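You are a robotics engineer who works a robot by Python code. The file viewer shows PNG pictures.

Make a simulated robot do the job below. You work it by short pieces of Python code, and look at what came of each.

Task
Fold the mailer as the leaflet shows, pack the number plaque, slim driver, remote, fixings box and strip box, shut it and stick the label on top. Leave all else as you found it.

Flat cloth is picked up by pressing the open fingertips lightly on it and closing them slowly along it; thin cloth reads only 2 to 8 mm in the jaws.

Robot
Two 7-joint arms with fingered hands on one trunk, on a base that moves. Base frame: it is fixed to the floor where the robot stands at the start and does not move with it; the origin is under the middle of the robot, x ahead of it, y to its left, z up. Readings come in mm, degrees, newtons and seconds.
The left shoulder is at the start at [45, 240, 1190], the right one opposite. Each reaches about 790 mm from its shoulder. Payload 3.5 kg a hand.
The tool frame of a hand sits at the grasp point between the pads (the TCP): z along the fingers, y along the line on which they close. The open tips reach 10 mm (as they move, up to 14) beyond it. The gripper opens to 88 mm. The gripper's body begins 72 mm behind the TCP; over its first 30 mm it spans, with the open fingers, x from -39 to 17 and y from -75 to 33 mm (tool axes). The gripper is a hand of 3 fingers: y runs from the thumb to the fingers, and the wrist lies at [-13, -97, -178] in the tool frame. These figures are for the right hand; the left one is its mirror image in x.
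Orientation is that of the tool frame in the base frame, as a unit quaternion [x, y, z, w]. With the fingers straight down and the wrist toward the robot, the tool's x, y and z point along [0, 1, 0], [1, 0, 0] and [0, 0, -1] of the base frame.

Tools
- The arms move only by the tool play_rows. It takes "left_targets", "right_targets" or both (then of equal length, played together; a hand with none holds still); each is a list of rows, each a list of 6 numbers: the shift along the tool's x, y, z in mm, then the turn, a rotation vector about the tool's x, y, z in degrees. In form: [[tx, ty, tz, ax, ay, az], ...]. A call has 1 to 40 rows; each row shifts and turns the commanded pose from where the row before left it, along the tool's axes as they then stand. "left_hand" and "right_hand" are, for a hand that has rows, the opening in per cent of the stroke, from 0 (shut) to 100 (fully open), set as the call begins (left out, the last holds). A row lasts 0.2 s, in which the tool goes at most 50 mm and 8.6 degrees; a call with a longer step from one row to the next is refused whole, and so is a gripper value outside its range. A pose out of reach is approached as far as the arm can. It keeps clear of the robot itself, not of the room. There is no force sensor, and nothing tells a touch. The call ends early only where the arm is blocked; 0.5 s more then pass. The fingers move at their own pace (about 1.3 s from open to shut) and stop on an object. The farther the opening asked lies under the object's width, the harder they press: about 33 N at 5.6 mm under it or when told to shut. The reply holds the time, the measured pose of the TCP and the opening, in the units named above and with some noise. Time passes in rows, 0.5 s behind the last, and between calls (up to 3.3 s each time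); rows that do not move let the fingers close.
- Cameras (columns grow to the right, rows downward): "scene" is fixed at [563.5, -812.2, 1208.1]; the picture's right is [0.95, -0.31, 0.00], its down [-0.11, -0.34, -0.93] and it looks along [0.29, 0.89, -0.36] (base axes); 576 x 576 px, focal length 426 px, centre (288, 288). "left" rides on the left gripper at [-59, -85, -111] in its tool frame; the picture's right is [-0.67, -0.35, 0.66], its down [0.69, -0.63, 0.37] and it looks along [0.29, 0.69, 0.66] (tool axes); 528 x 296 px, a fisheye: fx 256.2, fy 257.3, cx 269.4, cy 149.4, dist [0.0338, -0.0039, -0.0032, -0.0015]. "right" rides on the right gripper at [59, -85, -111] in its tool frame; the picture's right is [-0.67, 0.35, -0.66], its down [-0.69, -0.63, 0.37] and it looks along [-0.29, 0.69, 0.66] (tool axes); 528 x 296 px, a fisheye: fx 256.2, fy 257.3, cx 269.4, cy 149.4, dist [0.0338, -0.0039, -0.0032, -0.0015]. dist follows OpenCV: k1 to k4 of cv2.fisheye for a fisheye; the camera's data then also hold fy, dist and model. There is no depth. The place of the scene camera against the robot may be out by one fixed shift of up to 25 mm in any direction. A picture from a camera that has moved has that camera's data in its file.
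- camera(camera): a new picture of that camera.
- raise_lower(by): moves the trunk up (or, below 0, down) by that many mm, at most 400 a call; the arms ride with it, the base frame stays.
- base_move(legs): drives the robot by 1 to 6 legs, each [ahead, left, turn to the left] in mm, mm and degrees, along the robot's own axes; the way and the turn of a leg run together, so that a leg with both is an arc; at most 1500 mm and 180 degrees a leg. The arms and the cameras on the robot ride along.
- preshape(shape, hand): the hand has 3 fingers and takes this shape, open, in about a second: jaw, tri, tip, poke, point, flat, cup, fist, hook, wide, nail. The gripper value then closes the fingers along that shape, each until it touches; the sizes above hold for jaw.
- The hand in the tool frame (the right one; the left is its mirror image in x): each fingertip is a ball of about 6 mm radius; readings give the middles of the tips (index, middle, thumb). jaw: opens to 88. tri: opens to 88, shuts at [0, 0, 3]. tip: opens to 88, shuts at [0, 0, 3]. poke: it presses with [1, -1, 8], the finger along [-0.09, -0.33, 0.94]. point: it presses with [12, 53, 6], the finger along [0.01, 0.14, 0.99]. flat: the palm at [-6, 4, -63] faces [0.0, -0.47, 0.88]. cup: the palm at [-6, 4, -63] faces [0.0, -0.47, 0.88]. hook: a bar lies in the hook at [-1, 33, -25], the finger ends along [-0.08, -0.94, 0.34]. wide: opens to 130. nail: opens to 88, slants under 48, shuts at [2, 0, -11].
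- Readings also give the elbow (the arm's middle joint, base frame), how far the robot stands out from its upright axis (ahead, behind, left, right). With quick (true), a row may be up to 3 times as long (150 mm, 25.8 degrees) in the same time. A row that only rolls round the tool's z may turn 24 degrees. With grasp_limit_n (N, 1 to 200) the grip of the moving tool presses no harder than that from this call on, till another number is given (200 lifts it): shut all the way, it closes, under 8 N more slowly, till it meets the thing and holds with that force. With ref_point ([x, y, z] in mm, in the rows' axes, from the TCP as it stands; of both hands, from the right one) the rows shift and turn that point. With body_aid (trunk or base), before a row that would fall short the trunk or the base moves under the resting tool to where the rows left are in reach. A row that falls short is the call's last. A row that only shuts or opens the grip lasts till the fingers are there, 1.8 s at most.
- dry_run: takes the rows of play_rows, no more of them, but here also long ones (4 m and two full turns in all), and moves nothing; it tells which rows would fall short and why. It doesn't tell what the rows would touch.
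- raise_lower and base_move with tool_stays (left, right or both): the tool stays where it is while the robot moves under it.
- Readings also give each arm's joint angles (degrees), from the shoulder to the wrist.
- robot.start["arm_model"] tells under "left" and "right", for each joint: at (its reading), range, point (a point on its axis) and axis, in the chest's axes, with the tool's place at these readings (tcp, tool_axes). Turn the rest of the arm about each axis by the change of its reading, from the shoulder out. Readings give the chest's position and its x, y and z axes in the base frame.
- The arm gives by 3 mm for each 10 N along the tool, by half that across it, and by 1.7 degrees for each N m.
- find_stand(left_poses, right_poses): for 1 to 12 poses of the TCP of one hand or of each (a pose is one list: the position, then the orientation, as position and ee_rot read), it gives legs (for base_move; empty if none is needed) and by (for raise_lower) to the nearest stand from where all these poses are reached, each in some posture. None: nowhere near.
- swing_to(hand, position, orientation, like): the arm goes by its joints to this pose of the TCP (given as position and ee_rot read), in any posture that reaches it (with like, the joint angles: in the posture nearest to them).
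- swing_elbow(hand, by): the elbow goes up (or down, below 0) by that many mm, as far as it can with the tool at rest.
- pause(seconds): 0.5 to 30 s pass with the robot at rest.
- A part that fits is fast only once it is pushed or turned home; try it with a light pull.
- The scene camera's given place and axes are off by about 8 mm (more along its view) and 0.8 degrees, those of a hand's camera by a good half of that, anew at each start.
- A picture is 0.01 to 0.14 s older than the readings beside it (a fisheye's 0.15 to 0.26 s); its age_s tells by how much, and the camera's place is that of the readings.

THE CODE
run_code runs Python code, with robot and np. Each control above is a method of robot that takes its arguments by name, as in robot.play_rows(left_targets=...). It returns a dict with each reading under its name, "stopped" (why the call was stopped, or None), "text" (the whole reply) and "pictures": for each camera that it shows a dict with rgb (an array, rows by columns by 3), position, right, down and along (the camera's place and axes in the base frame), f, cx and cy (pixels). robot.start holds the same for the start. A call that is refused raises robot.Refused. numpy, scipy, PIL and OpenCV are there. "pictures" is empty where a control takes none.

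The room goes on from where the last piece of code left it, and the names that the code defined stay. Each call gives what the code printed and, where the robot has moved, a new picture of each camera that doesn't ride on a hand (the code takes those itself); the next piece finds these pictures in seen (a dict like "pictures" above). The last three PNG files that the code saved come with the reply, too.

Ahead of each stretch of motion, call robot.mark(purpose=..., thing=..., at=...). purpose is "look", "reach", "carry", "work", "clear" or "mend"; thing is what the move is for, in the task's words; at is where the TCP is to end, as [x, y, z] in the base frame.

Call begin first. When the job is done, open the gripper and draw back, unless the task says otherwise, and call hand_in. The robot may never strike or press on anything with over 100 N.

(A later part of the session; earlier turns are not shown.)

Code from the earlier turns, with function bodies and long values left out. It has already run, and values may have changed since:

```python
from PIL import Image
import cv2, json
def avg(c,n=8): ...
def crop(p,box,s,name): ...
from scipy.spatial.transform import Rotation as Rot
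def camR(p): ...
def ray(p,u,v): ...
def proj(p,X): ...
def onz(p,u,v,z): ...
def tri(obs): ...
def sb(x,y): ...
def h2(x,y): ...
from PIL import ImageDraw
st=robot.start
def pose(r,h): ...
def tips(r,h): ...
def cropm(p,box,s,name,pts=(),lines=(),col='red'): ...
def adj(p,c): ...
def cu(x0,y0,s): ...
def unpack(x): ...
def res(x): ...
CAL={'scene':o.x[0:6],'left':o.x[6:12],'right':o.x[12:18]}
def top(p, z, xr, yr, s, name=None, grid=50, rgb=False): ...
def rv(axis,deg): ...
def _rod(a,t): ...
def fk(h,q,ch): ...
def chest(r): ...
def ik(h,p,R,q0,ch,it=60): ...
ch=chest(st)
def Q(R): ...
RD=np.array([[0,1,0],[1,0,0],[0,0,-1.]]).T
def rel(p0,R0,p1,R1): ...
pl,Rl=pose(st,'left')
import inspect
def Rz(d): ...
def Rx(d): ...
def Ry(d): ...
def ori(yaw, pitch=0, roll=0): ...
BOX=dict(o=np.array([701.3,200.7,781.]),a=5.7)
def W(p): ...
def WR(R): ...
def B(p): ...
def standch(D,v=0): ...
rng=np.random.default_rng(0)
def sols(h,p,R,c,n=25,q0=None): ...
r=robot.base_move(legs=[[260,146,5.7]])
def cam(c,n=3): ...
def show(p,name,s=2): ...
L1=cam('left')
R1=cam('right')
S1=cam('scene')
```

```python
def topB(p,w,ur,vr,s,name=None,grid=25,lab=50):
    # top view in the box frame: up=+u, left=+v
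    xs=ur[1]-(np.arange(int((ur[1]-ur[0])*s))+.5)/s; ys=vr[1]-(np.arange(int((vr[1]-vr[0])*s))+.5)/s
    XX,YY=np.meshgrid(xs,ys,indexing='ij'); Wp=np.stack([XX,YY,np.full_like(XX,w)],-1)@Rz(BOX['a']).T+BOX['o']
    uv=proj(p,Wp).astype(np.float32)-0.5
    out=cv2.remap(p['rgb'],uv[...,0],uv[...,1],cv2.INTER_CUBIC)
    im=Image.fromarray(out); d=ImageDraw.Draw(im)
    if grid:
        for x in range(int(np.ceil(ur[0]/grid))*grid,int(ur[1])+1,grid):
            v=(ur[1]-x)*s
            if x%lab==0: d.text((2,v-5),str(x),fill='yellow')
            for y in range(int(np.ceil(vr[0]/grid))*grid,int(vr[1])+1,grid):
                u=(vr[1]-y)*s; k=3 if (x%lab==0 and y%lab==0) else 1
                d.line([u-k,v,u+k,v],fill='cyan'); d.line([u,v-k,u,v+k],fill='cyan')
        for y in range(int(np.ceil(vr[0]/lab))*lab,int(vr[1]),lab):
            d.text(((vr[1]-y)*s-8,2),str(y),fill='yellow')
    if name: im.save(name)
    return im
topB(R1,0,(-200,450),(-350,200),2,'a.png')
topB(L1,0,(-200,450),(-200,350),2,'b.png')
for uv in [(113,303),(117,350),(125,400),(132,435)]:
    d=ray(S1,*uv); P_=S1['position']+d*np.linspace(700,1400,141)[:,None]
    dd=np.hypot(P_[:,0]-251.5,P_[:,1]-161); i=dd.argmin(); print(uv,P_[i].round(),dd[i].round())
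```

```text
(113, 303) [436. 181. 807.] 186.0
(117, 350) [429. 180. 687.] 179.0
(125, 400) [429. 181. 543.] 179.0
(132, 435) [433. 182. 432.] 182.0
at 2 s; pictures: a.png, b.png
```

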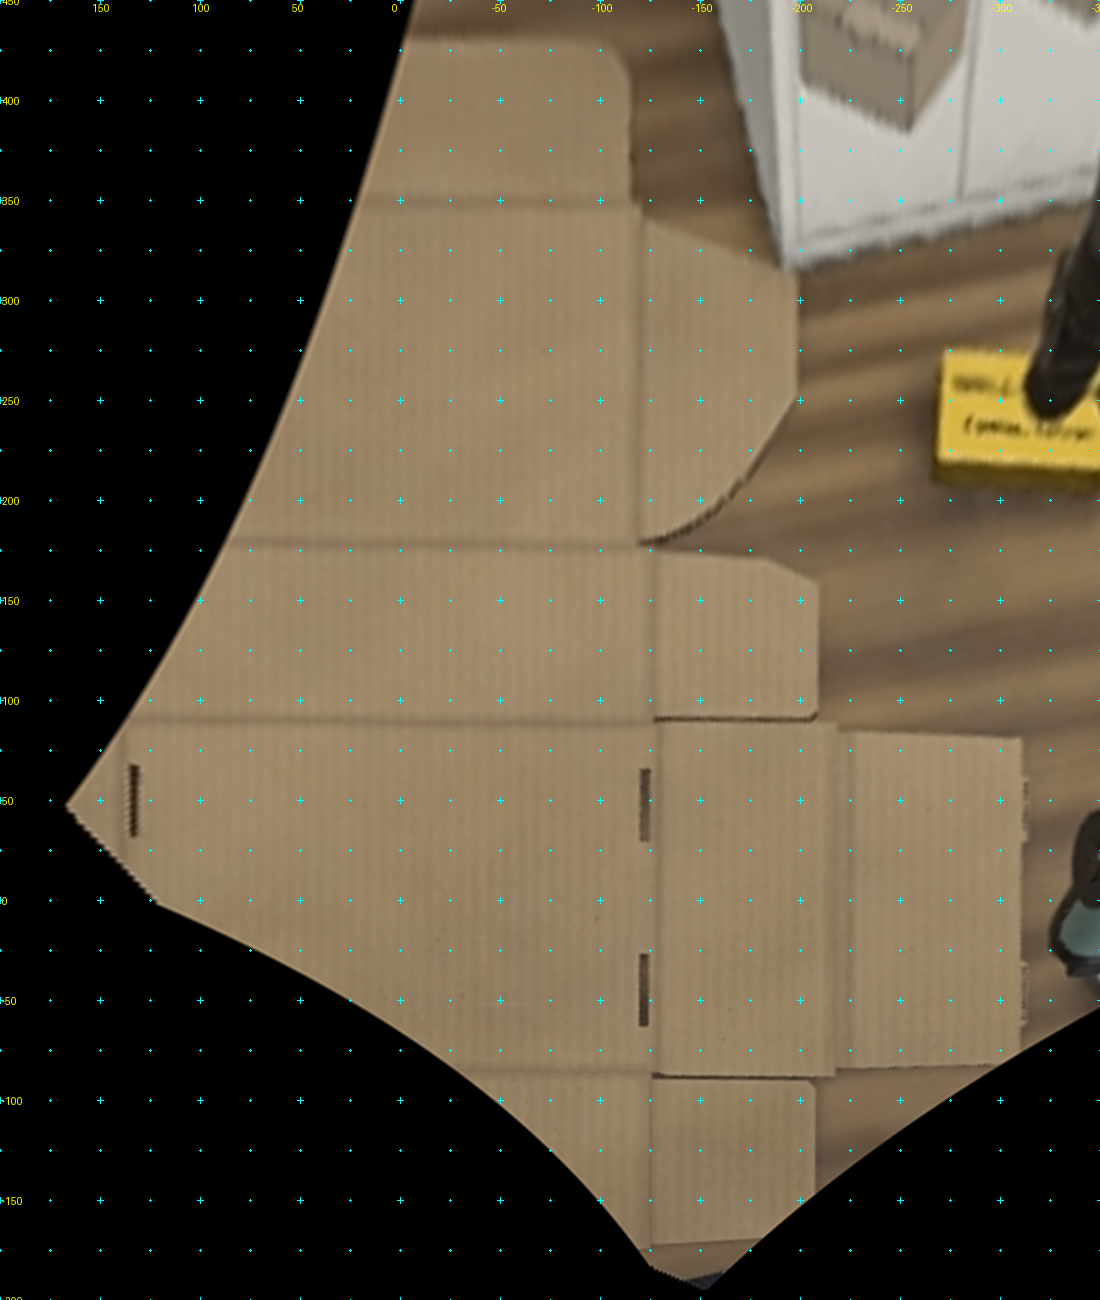

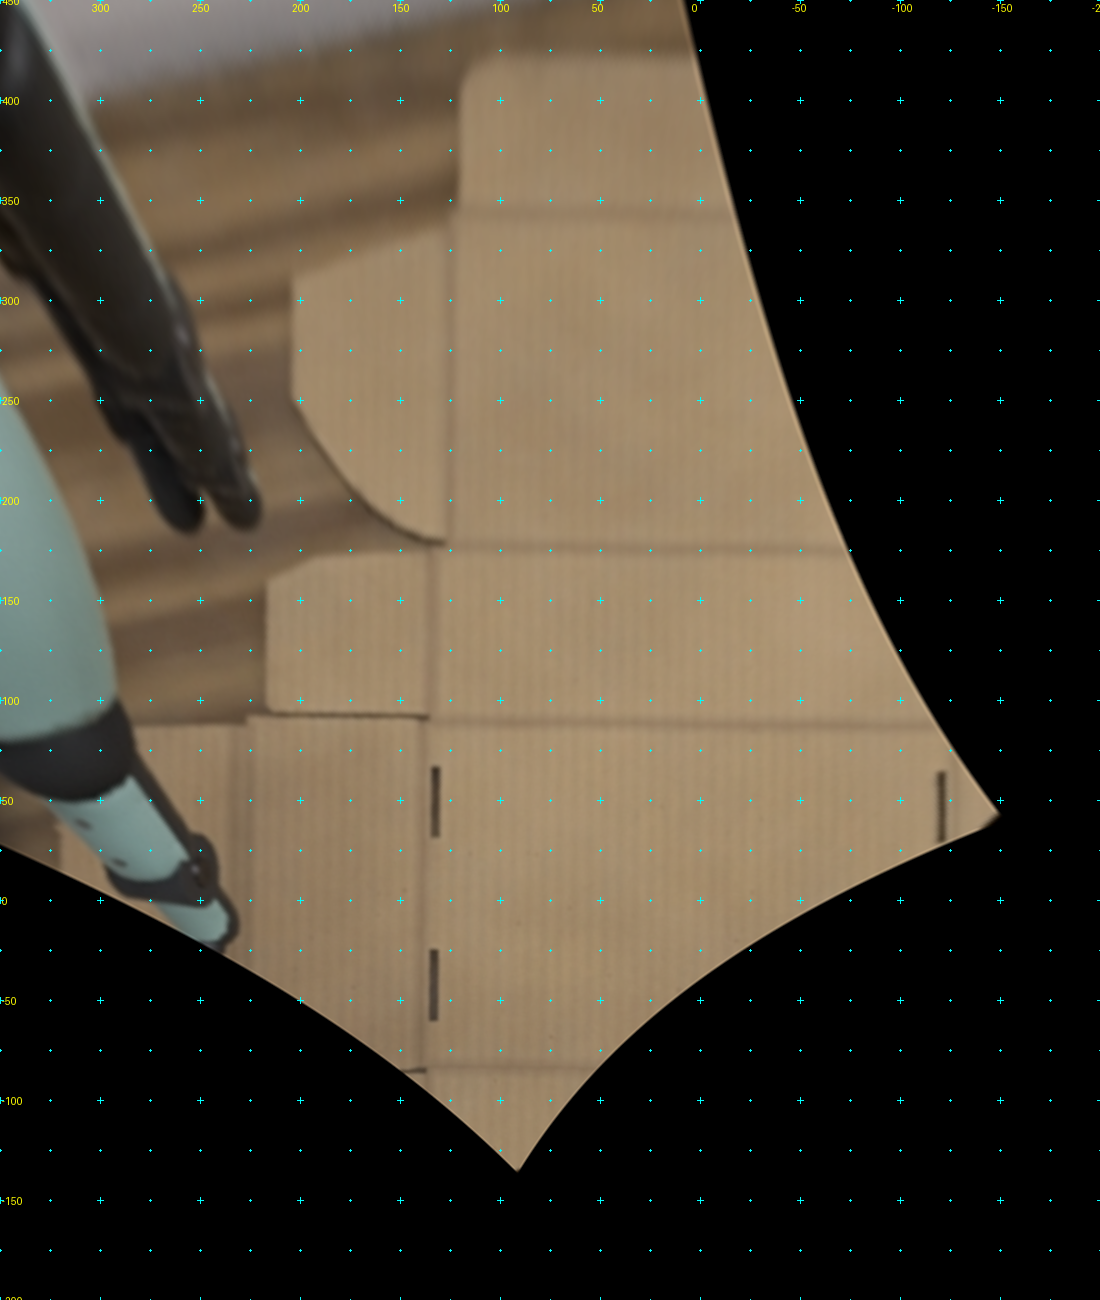

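```python
BOX=dict(o=W([2.4,5.5,0]),a=5.2); print(BOX)
from scipy.spatial.transform import Slerp
from scipy.interpolate import PchipInterpolator
LAST=r
CMD={h:pose(r,h) for h in ['left','right']}
def sync(h,r=None):
    CMD[h]=pose(LAST if r is None else r,h)
def ang(R0,R1): return np.degrees(np.linalg.norm(Rot.from_matrix(R0.T@R1).as_rotvec()))
def dense(h,wps,step,astep,smooth):
    P_=[CMD[h][0]]+[np.asarray(w[0],float) for w in wps]; Rs=[CMD[h][1]]+[w[1] for w in wps]
    c=[0]
    for i in range(1,len(P_)):
        s_=wps[i-1][2] if len(wps[i-1])>2 else step
        c.append(c[-1]+max(np.linalg.norm(P_[i]-P_[i-1])/s_,ang(Rs[i-1],Rs[i])/astep,1e-3))
    c=np.array(c); P_=np.array(P_)
    f=PchipInterpolator(c,P_) if smooth and len(c)>2 else (lambda t:np.stack([np.interp(t,c,P_[:,k]) for k in range(3)],-1))
    return c[-1],f,Slerp(c,Rot.from_matrix(np.array(Rs)))
def plan(left=None,right=None,step=35,astep=7.5,smooth=True,n=None):
    D_={h:dense(h,w,step,astep,smooth) for h,w in (('left',left),('right',right)) if w}
    N=max(int(np.ceil(max(d[0] for d in D_.values())-1e-6)),n or 1)
    while True:
        out={};ok=True
        for h,(T,f,sl) in D_.items():
            t=np.minimum(np.linspace(0,T,N+1),T); ps=f(t); Rs=sl(t).as_matrix()
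            rows=[rel(ps[i],Rs[i],ps[i+1],Rs[i+1]) for i in range(N)]
            a=np.array(rows)
            if np.linalg.norm(a[:,:3],axis=1).max()>49 or np.linalg.norm(a[:,3:],axis=1).max()>8.5: ok=False
            out[h]=([[float(x) for x in rw] for rw in rows],ps,Rs)
        if ok: return out,N
        N+=1
def report(r,hs=('left','right')):
    for h in hs:
        p,R=pose(r,h); e=p-CMD[h][0]
        print(h,'B',B(p).round(1),'err',(Rz(BOX['a']).T@e).round(1),'aerr',round(ang(R,CMD[h][1]),1),'w',r[h+'_gripper_width'],'q',np.round(r[h+'_joint angles']).astype(int).tolist(),'elb',np.round(r[h+'_elbow']).tolist())
        print('   tipsB',[B(t).round(1).tolist() for t in tips(r,h)])
    print('t',r['clock'],'stopped',r['stopped'],'chest',r['chest position'])
def go(left=None,right=None,lh=None,rh=None,step=35,astep=7.5,smooth=True,n=None,dry=False,check=True,quiet=False,hold=0,**kw):
    global LAST
    out,N=plan(left,right,step,astep,smooth,n)
    if check or dry:
        k=int(np.ceil(N/40)); idx=sorted(set(list(range(0,N+1,k))+[N]))
        d=robot.dry_run(**{h+'_targets':[[float(x) for x in rel(o[1][a],o[2][a],o[1][b],o[2][b])] for a,b in zip(idx[:-1],idx[1:])] for h,o in out.items()})
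        if dry or 'every row is in reach' not in d['text']:
            print('DRY',N,d['text'])
            if dry: return
            raise RuntimeError('not in reach')
    for i in range(0,N,40):
        a={h+'_targets':o[0][i:i+40]+([[0.]*6]*hold if i+40>=N else []) for h,o in out.items()}
        if i==0:
            if lh is not None: a['left_hand']=lh
            if rh is not None: a['right_hand']=rh
        r=robot.play_rows(**a,**kw); LAST=r
        for h,o in out.items(): j=min(i+40,N); CMD[h]=(o[1][j],o[2][j])
        if r['stopped']:
            print('STOPPED',r['text']); report(r,out.keys())
            for h in out: sync(h)
            raise RuntimeError('stopped')
    if not quiet: report(r,out.keys())
    return r
def bp(p,R,s=None): return (W(p),WR(R))+((s,) if s else ())
robot.mark(purpose='reach',thing='mailer front wall',at=W([-160,-45,50]).tolist())
r=robot.preshape(shape='nail',hand='right'); LAST=r
print(r['right_fingertips'],r['right_gripper_width'])
r=go(left=[bp([20,80,40],ori(-45))],right=[bp([-160,-45,50],ori(0,10))],rh=50)
print(r['right_fingertips'])
R2=cam('right');S2=cam('scene',6)
crop(R2,(150,80,400,296),4,'a.png');crop(S2,(100,200,300,350),6,'c.png')
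```

```text
{'o': array([703.14187474, 206.41117303, 781.        ]), 'a': 5.2}
[[-0.1, 49.1, 2.2], [-8.7, -3.6, -38.3], [0.2, -50.4, 1.4]] 88.1
left B [17.3 80.1 41.3] err [-2.7  0.1  1.3] aerr 0.4 w 87.7 q [25, 17, -23, 101, 58, -88, 15] elb [396.0, 481.0, 926.0]
   tipsB [[48.6, 41.9, 39.7], [59.4, 50.8, 38.5], [-17.9, 115.3, 40.6]]
right B [-162.5  -43.4   51.1] err [-2.5  1.6  1.1] aerr 0.3 w 43.8 q [4, 15, -60, 130, 2, -112, 90] elb [324.0, -127.0, 893.0]
   tipsB [[-137.7, -43.2, 66.4], [-172.4, -51.2, 88.7], [-193.5, -42.7, 57.4]]
t 6.5 stopped None chest [251.4, 159.9, 1191.2]
[[0.1, 27.1, -10.8], [-7.7, -3.2, -38.8], [0.8, -29.4, -11.6]]
at 7 s; pictures: scene, a.png, c.png
```

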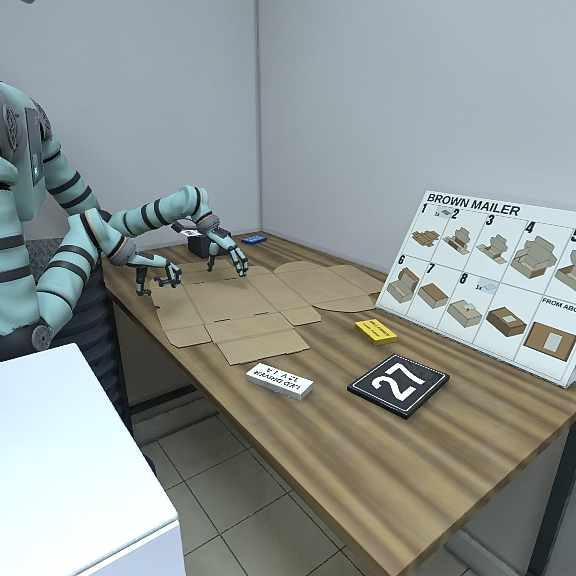

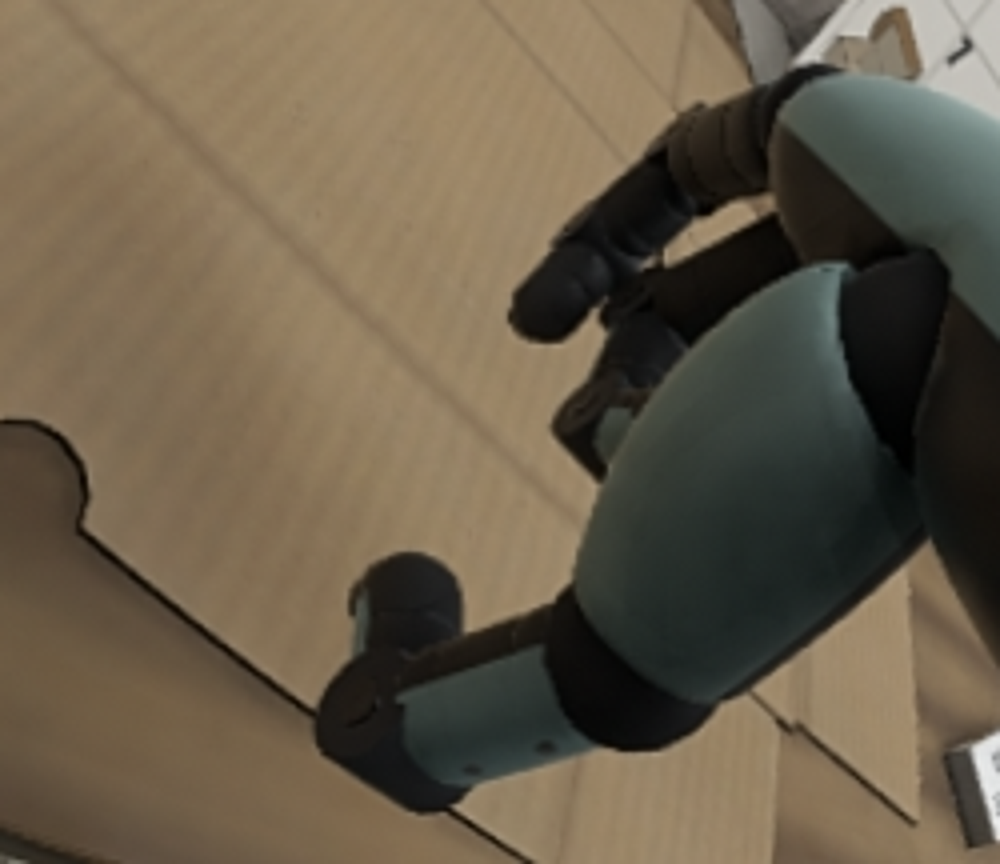

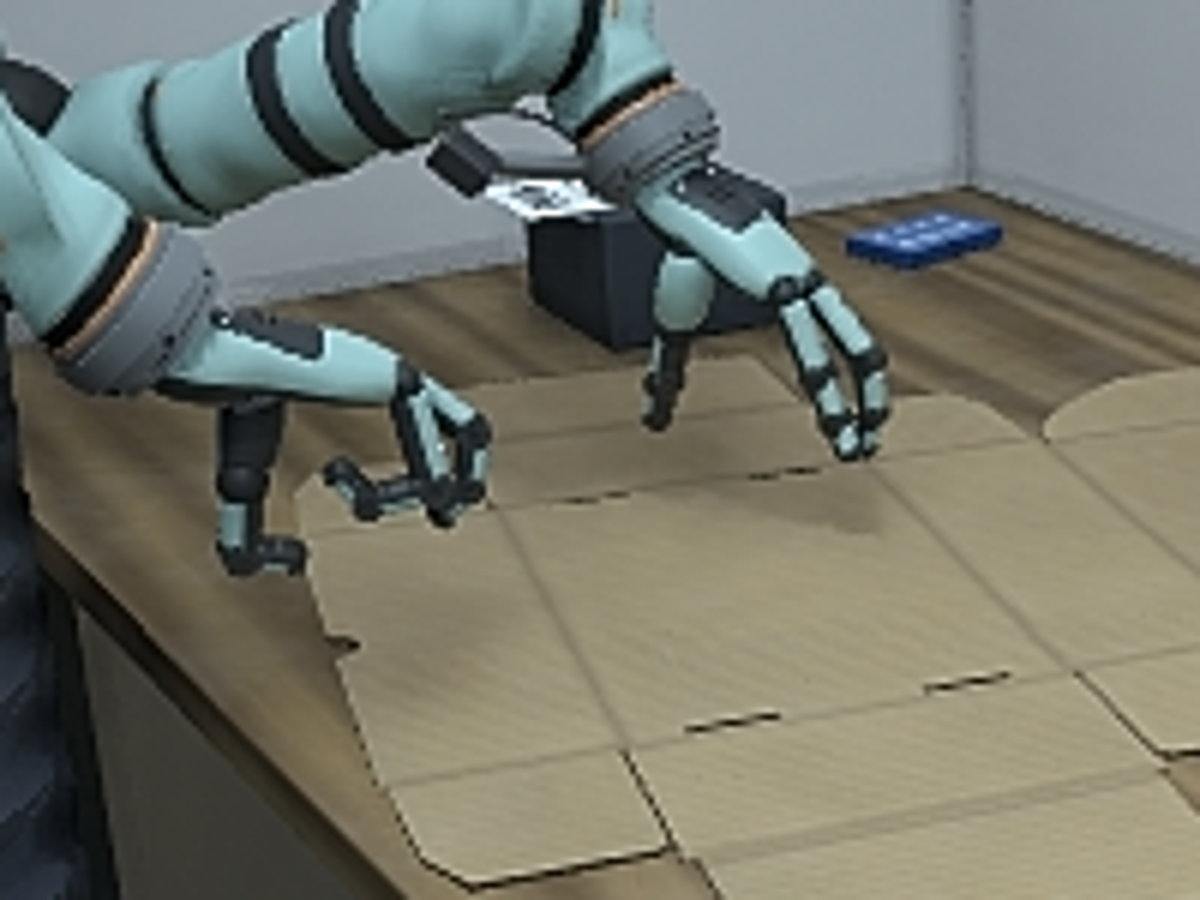

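```python
S2=cam('scene',16);R2=cam('right',8)
cropm(S2,(125,255,190,305),18,'a.png',list(tips(LAST,'right')))
cropm(R2,(210,140,330,296),7,'b.png',list(tips(LAST,'right')))
p,R=pose(LAST,'right')
X_=tri([(S2,100+238/6,200+557/6),(R2,150+385/4,80+725/4)]);print(X_,R.T@(X_[0]-p))
```

```text
(array([498.7, 143.4, 840.3]), [array([ 0.2, -0.2]), array([-0.7,  1. ])]) [ -0.6385998  -44.64056187 -16.19606205]
at 7 s; pictures: a.png, b.png
```

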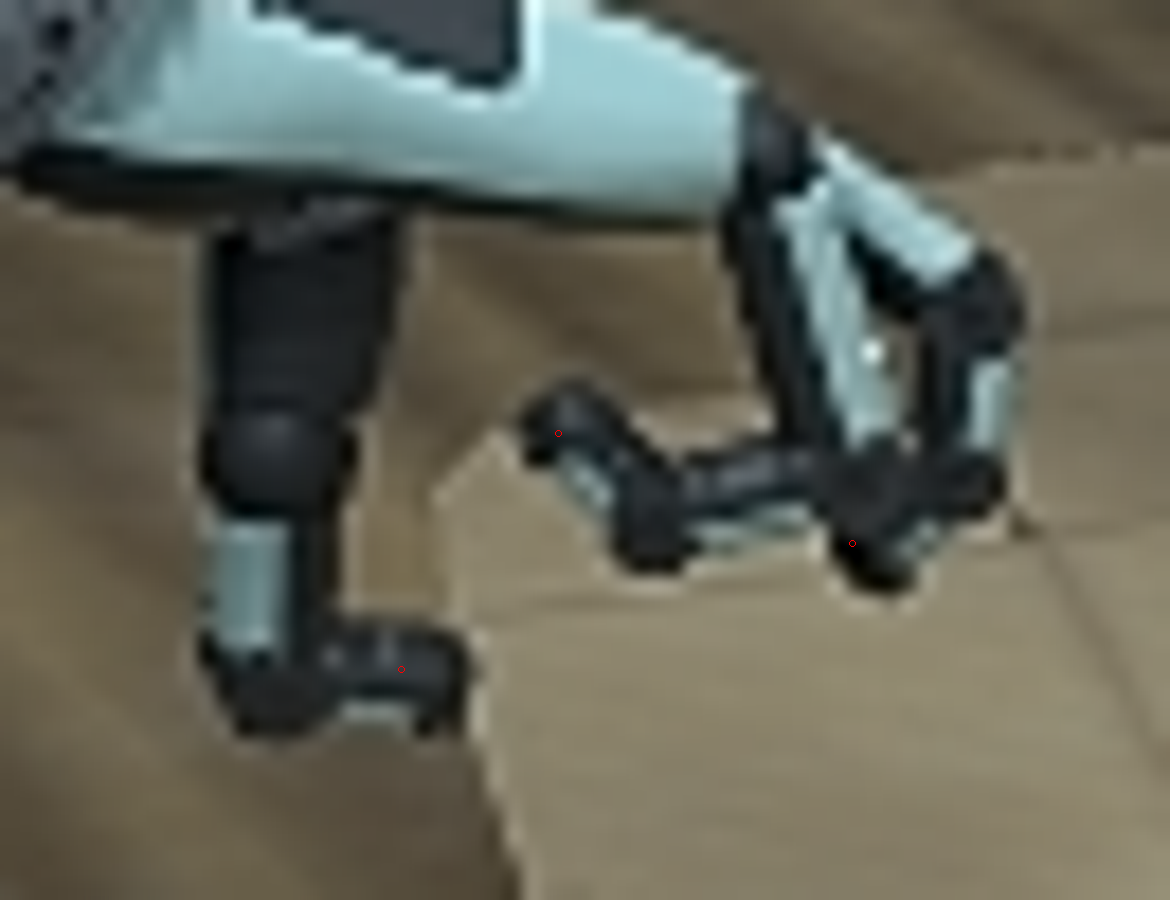

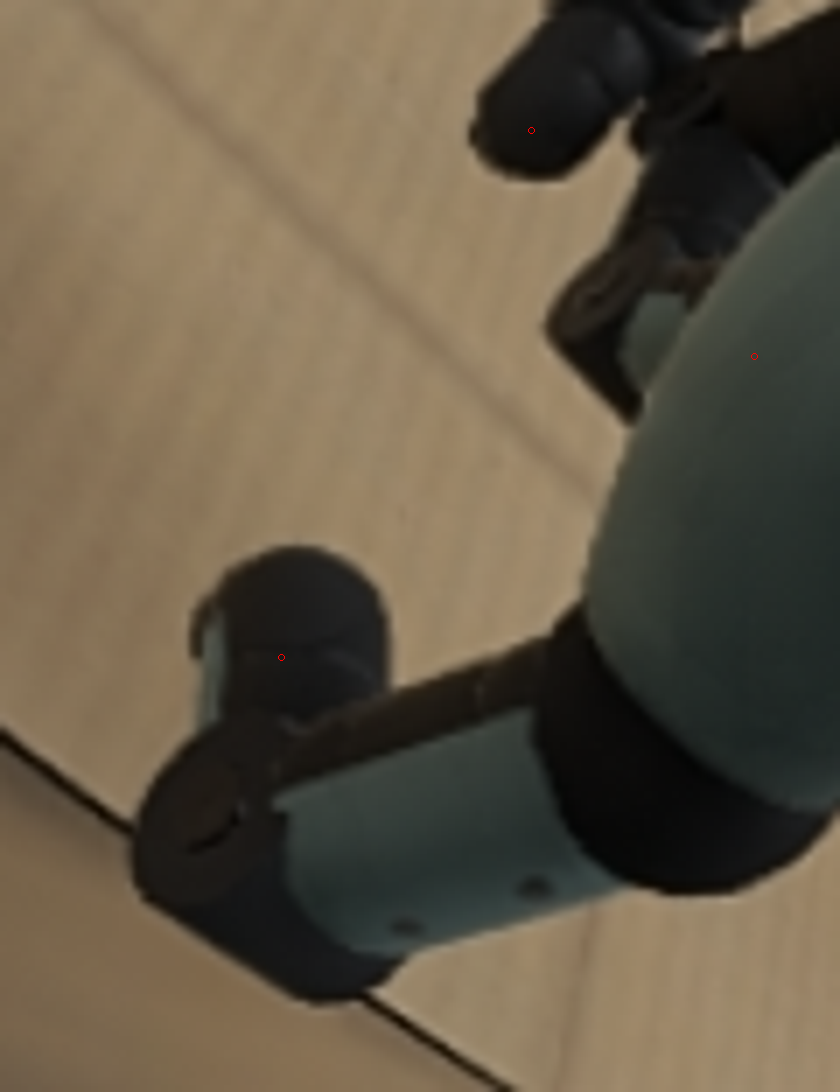

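```python
sync('left');sync('right')
TH=np.array([0.8,-29.4,-11.6])
def at(pt,R,off,s=None): # pose so that tool point off lies at box point pt
    return bp(np.asarray(pt,float)-R@np.asarray(off,float),R,s)
robot.mark(purpose='reach',thing='mailer front wall',at=W([-160,-45,0]).tolist())
r=go(left=[bp([20,80,16],ori(-45)),bp([20,80,7],ori(-45),5)],right=[at([-189,-45,16],ori(0,6),TH),at([-189,-45,7],ori(0,6),TH,5)],step=20)
print(r['left_fingertips'],r['right_fingertips'])
R2=cam('right');S2=cam('scene',6);L2=cam('left')
cropm(R2,(180,140,330,296),6,'a.png');crop(S2,(110,240,260,350),8,'c.png');cropm(L2,(160,80,380,296),4,'b.png')
```

```text
left B [21.3 80.5 10.6] err [1.3 0.5 3.6] aerr 0.6 w 87.1 q [24, 17, -24, 96, 55, -81, 10] elb [392.0, 479.0, 922.0]
   tipsB [[52.5, 42.2, 9.4], [63.4, 51.1, 8.1], [-13.8, 115.8, 9.5]]
right B [-159.2  -46.6    0. ] err [-0.7 -0.8  1.5] aerr 0.4 w 43.8 q [4, 18, -59, 122, 2, -104, 93] elb [332.0, -141.0, 893.0]
   tipsB [[-133.5, -46.6, 13.7], [-166.7, -54.2, 38.2], [-189.7, -45.6, 8.3]]
t 7.8 stopped None chest [251.3, 159.6, 1192.2]
[[-5.0, 49.1, 1.7], [9.0, 50.5, 3.0], [0.1, -49.8, 0.6]] [[0.1, 27.1, -10.8], [-7.7, -3.2, -38.8], [0.8, -29.4, -11.6]]
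at 8 s; pictures: scene, a.png, c.png, b.png
```

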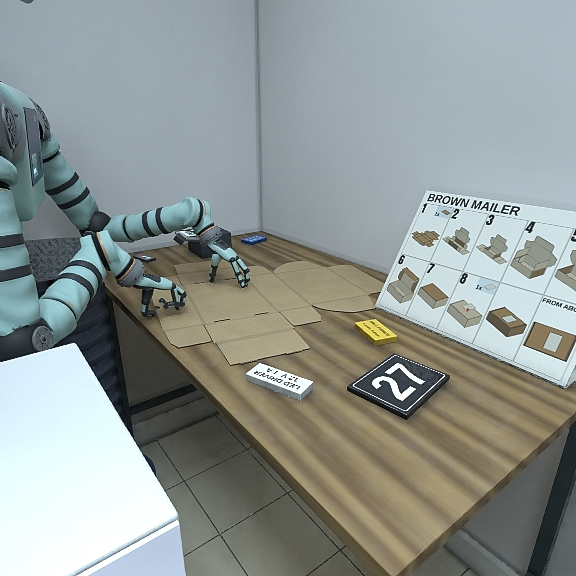

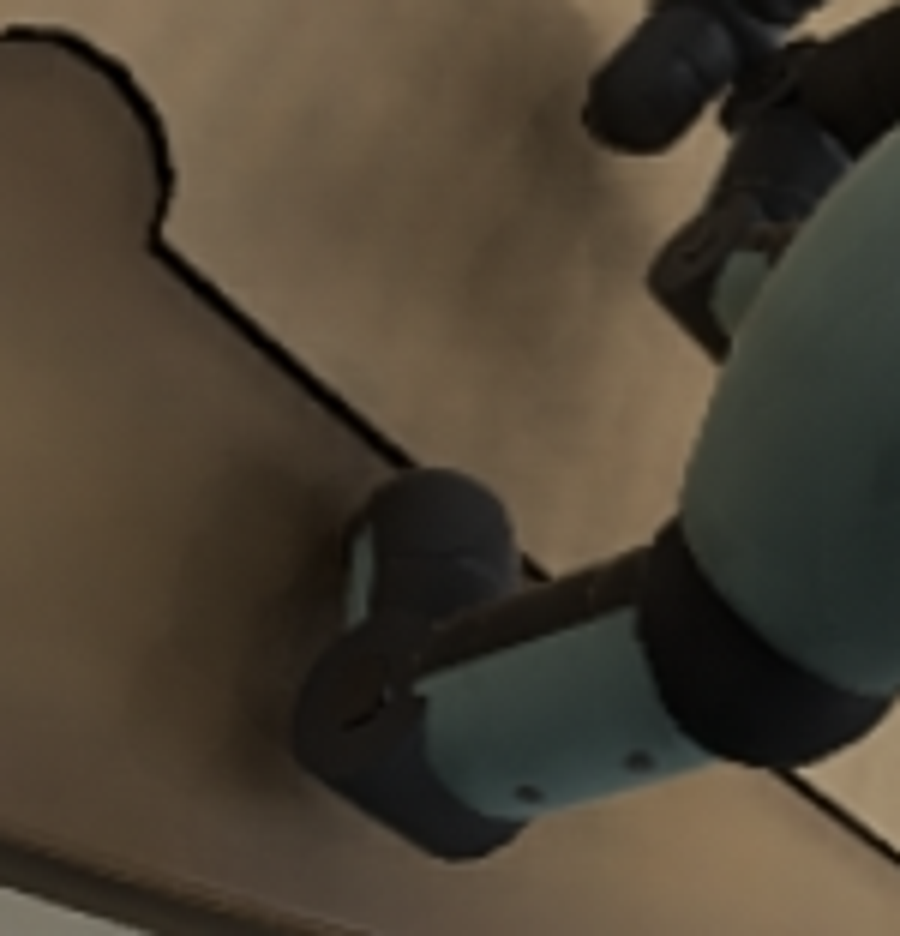

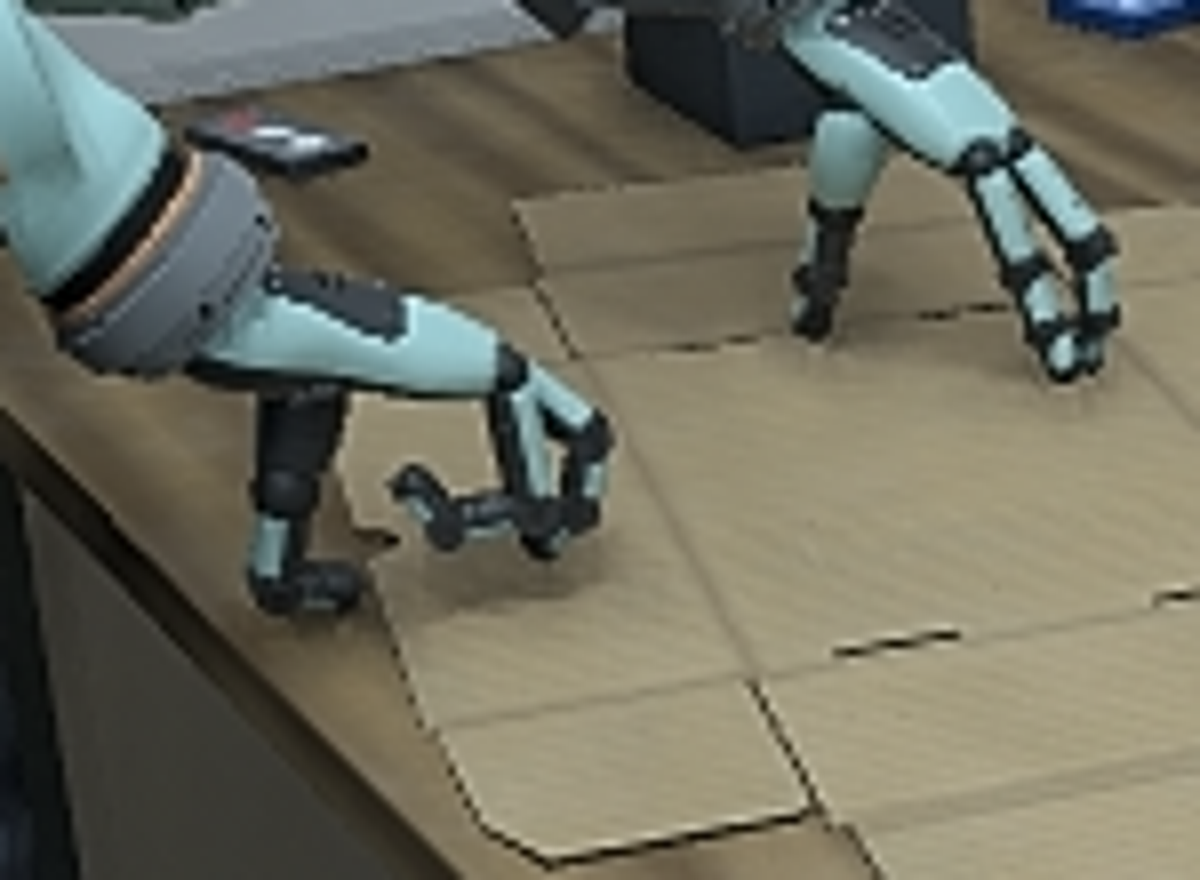

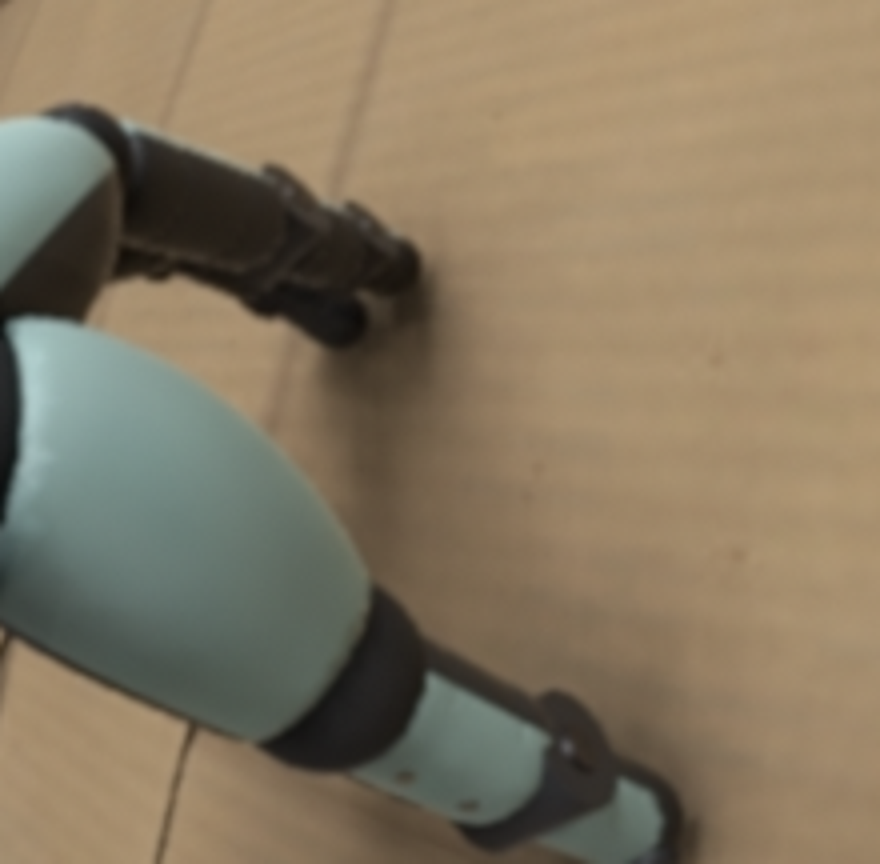

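```python
def shift(h,d,s=None): return (CMD[h][0]+Rz(BOX['a'])@np.asarray(d,float),CMD[h][1])+((s,) if s else ())
r=go(left=[shift('left',[0,0,-6])],right=[shift('right',[2,0,-4])],step=3)
print(r['left_fingertips'],r['right_fingertips'])
R2=cam('right');S2=cam('scene',6);L2=cam('left')
cropm(R2,(180,140,330,296),5,'a.png');cropm(L2,(160,80,380,296),4,'b.png')
```

```text
left B [20.3 79.5 10.1] err [ 0.3 -0.5  9.1] aerr 1.5 w 87.1 q [24, 17, -24, 96, 54, -79, 9] elb [389.0, 477.0, 921.0]
   tipsB [[51.6, 41.3, 9.7], [61.9, 50.8, 8.1], [-15.5, 115.2, 8.3]]
right B [-158.5  -48.4   -2.5] err [-1.9 -2.6  3. ] aerr 0.4 w 43.9 q [5, 18, -59, 122, 2, -103, 93] elb [335.0, -142.0, 895.0]
   tipsB [[-132.7, -48.5, 11.2], [-165.9, -56.1, 35.7], [-187.5, -48.3, 5.1]]
t 8.6 stopped None chest [248.6, 159.7, 1192.5]
[[-5.0, 49.1, 1.7], [9.0, 49.6, 3.3], [0.0, -50.6, 0.5]] [[0.1, 27.1, -10.8], [-7.7, -3.2, -38.8], [0.0, -28.0, -10.7]]
at 9 s; pictures: scene, a.png, b.png
```

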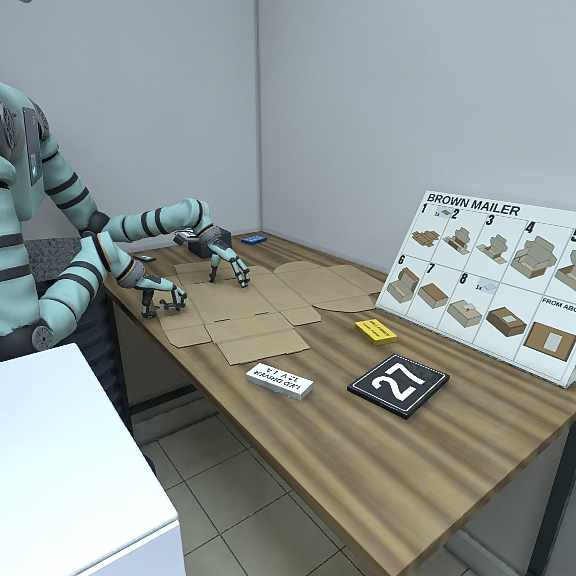

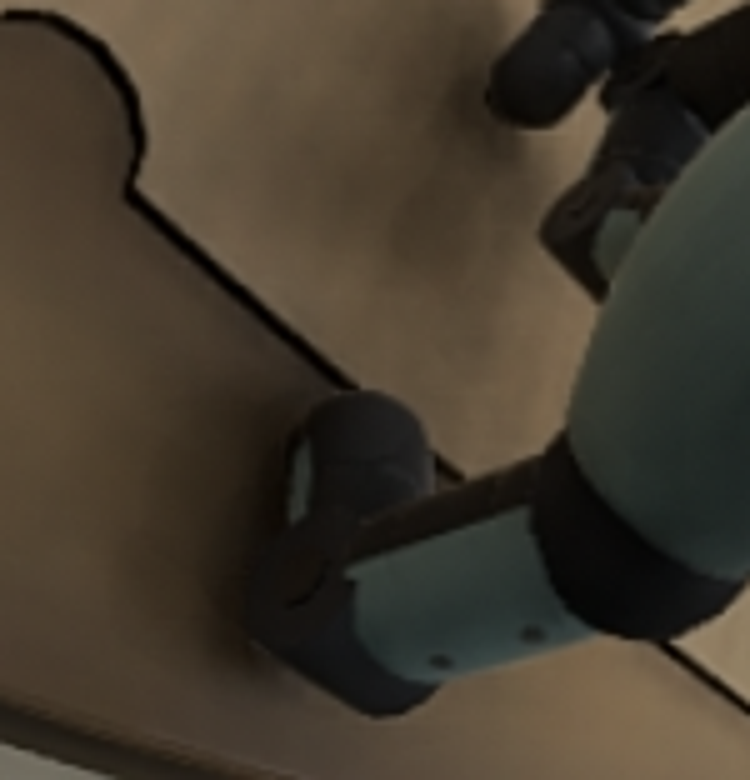

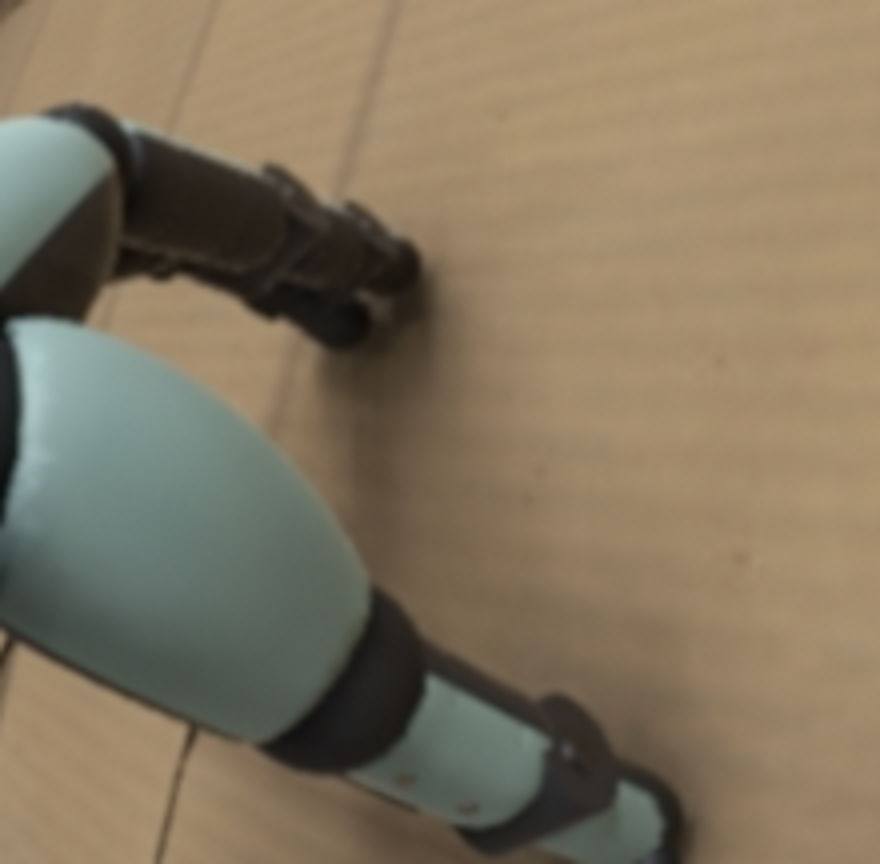

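```python
BOX['o'][2]+=1.5   # w=0 is the top face of the board, table at about -2.5
for uv in [(180+200/5,140+252/5),(180+700/5,140+680/5)]:
    print(B(onz(R2,*uv,BOX['o'][2]-1)).round(1))
robot.mark(purpose='work',thing='mailer front wall',at=W([-143,-47,-4]).tolist())
r=go(left=[shift('left',[0,0,3])],right=[shift('right',[14,0,0])],step=4)
print(r['left_fingertips'],r['right_fingertips'])
R2=cam('right');S2=cam('scene',6)
cropm(R2,(160,120,360,296),5,'a.png');crop(S2,(110,260,230,360),9,'c.png')
```

```text
[-178.3  -25.4   -1. ]
[-179.9 -110.8   -1. ]
left B [20.2 79.6  8.7] err [ 0.2 -0.4  6.2] aerr 1.1 w 82.7 q [24, 17, -24, 96, 54, -80, 9] elb [392.0, 480.0, 919.0]
   tipsB [[51.5, 41.4, 7.8], [66.0, 50.2, 6.8], [-15.0, 115.2, 7.5]]
right B [-145.4  -48.2   -2.3] err [-2.9 -2.4  4.7] aerr 0.3 w 46.4 q [6, 17, -57, 121, 5, -102, 91] elb [343.0, -138.0, 894.0]
   tipsB [[-119.5, -48.1, 11.2], [-152.5, -56.0, 36.0], [-177.2, -49.2, 5.7]]
t 9.9 stopped None chest [248.8, 159.5, 1192.4]
[[-5.0, 49.1, 1.7], [11.4, 53.2, 2.9], [0.5, -50.0, 0.3]] [[0.1, 27.1, -10.8], [-7.7, -3.2, -38.8], [-0.9, -30.8, -11.2]]
at 10 s; pictures: scene, a.png, c.png
```

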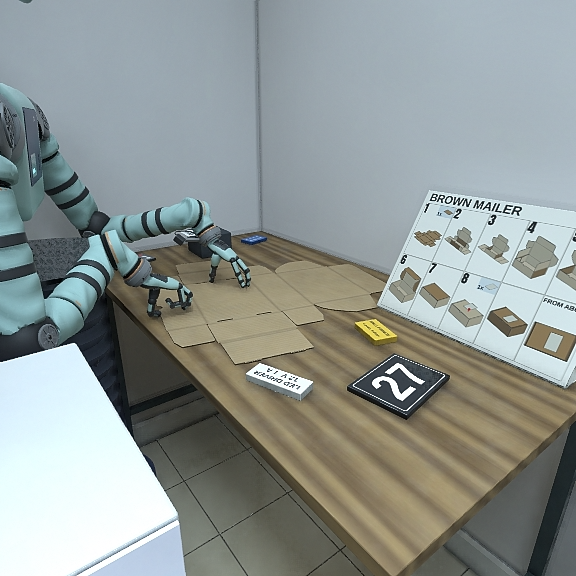

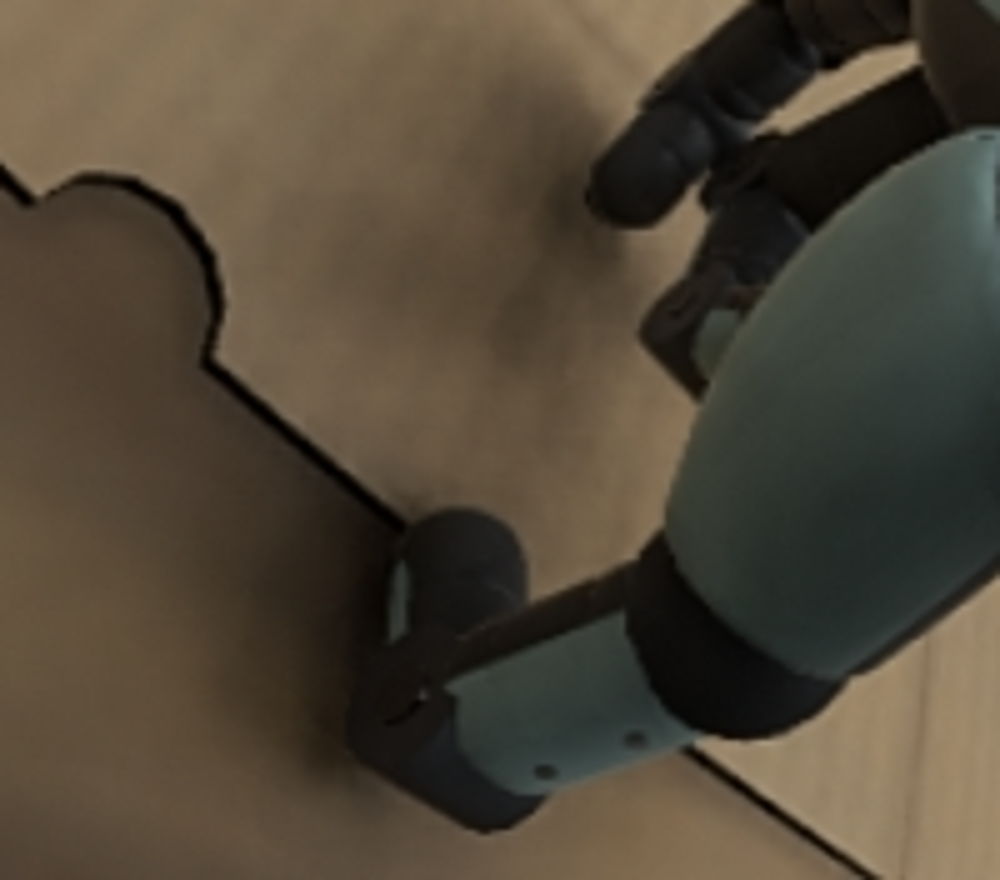

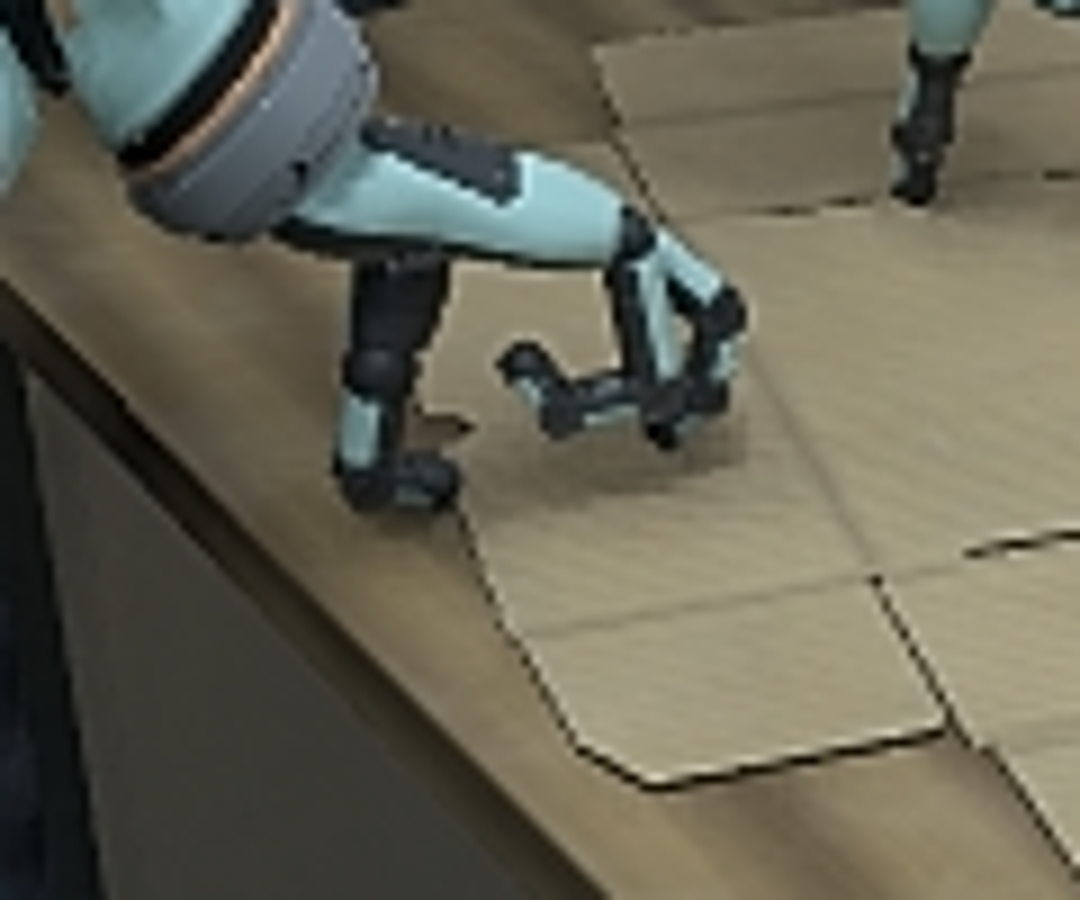

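```python
cur=B(CMD['right'][0]+CMD['right'][1]@TH); print(cur)
r=go(right=[at(cur+[0,0,6],ori(0,6),TH,3),at(cur+[1.5,0,18],ori(0,10),TH,4)],step=4)
print(r['left_fingertips'],r['right_fingertips'])
R2=cam('right');S2=cam('scene',6)
cropm(R2,(160,120,360,296),5,'a.png');crop(S2,(110,260,230,360),9,'c.png')
```

```text
[-173.   -45.     1.5]
right B [-139.4  -48.6   15.3] err [ 1.1 -2.8  2.1] aerr 0.5 w 42.7 q [6, 18, -58, 123, 1, -103, 92] elb [340.0, -142.0, 895.0]
   tipsB [[-114.6, -48.7, 30.6], [-149.4, -56.2, 53.0], [-168.7, -46.9, 20.9]]
t 11.6 stopped None chest [249.9, 158.0, 1192.6]
[[-5.0, 49.1, 1.7], [9.4, 50.8, 3.6], [-1.0, -45.8, 2.5]] [[0.1, 27.1, -10.8], [-7.7, -3.2, -38.8], [1.4, -27.9, -10.6]]
at 12 s; pictures: scene, a.png, c.png
```

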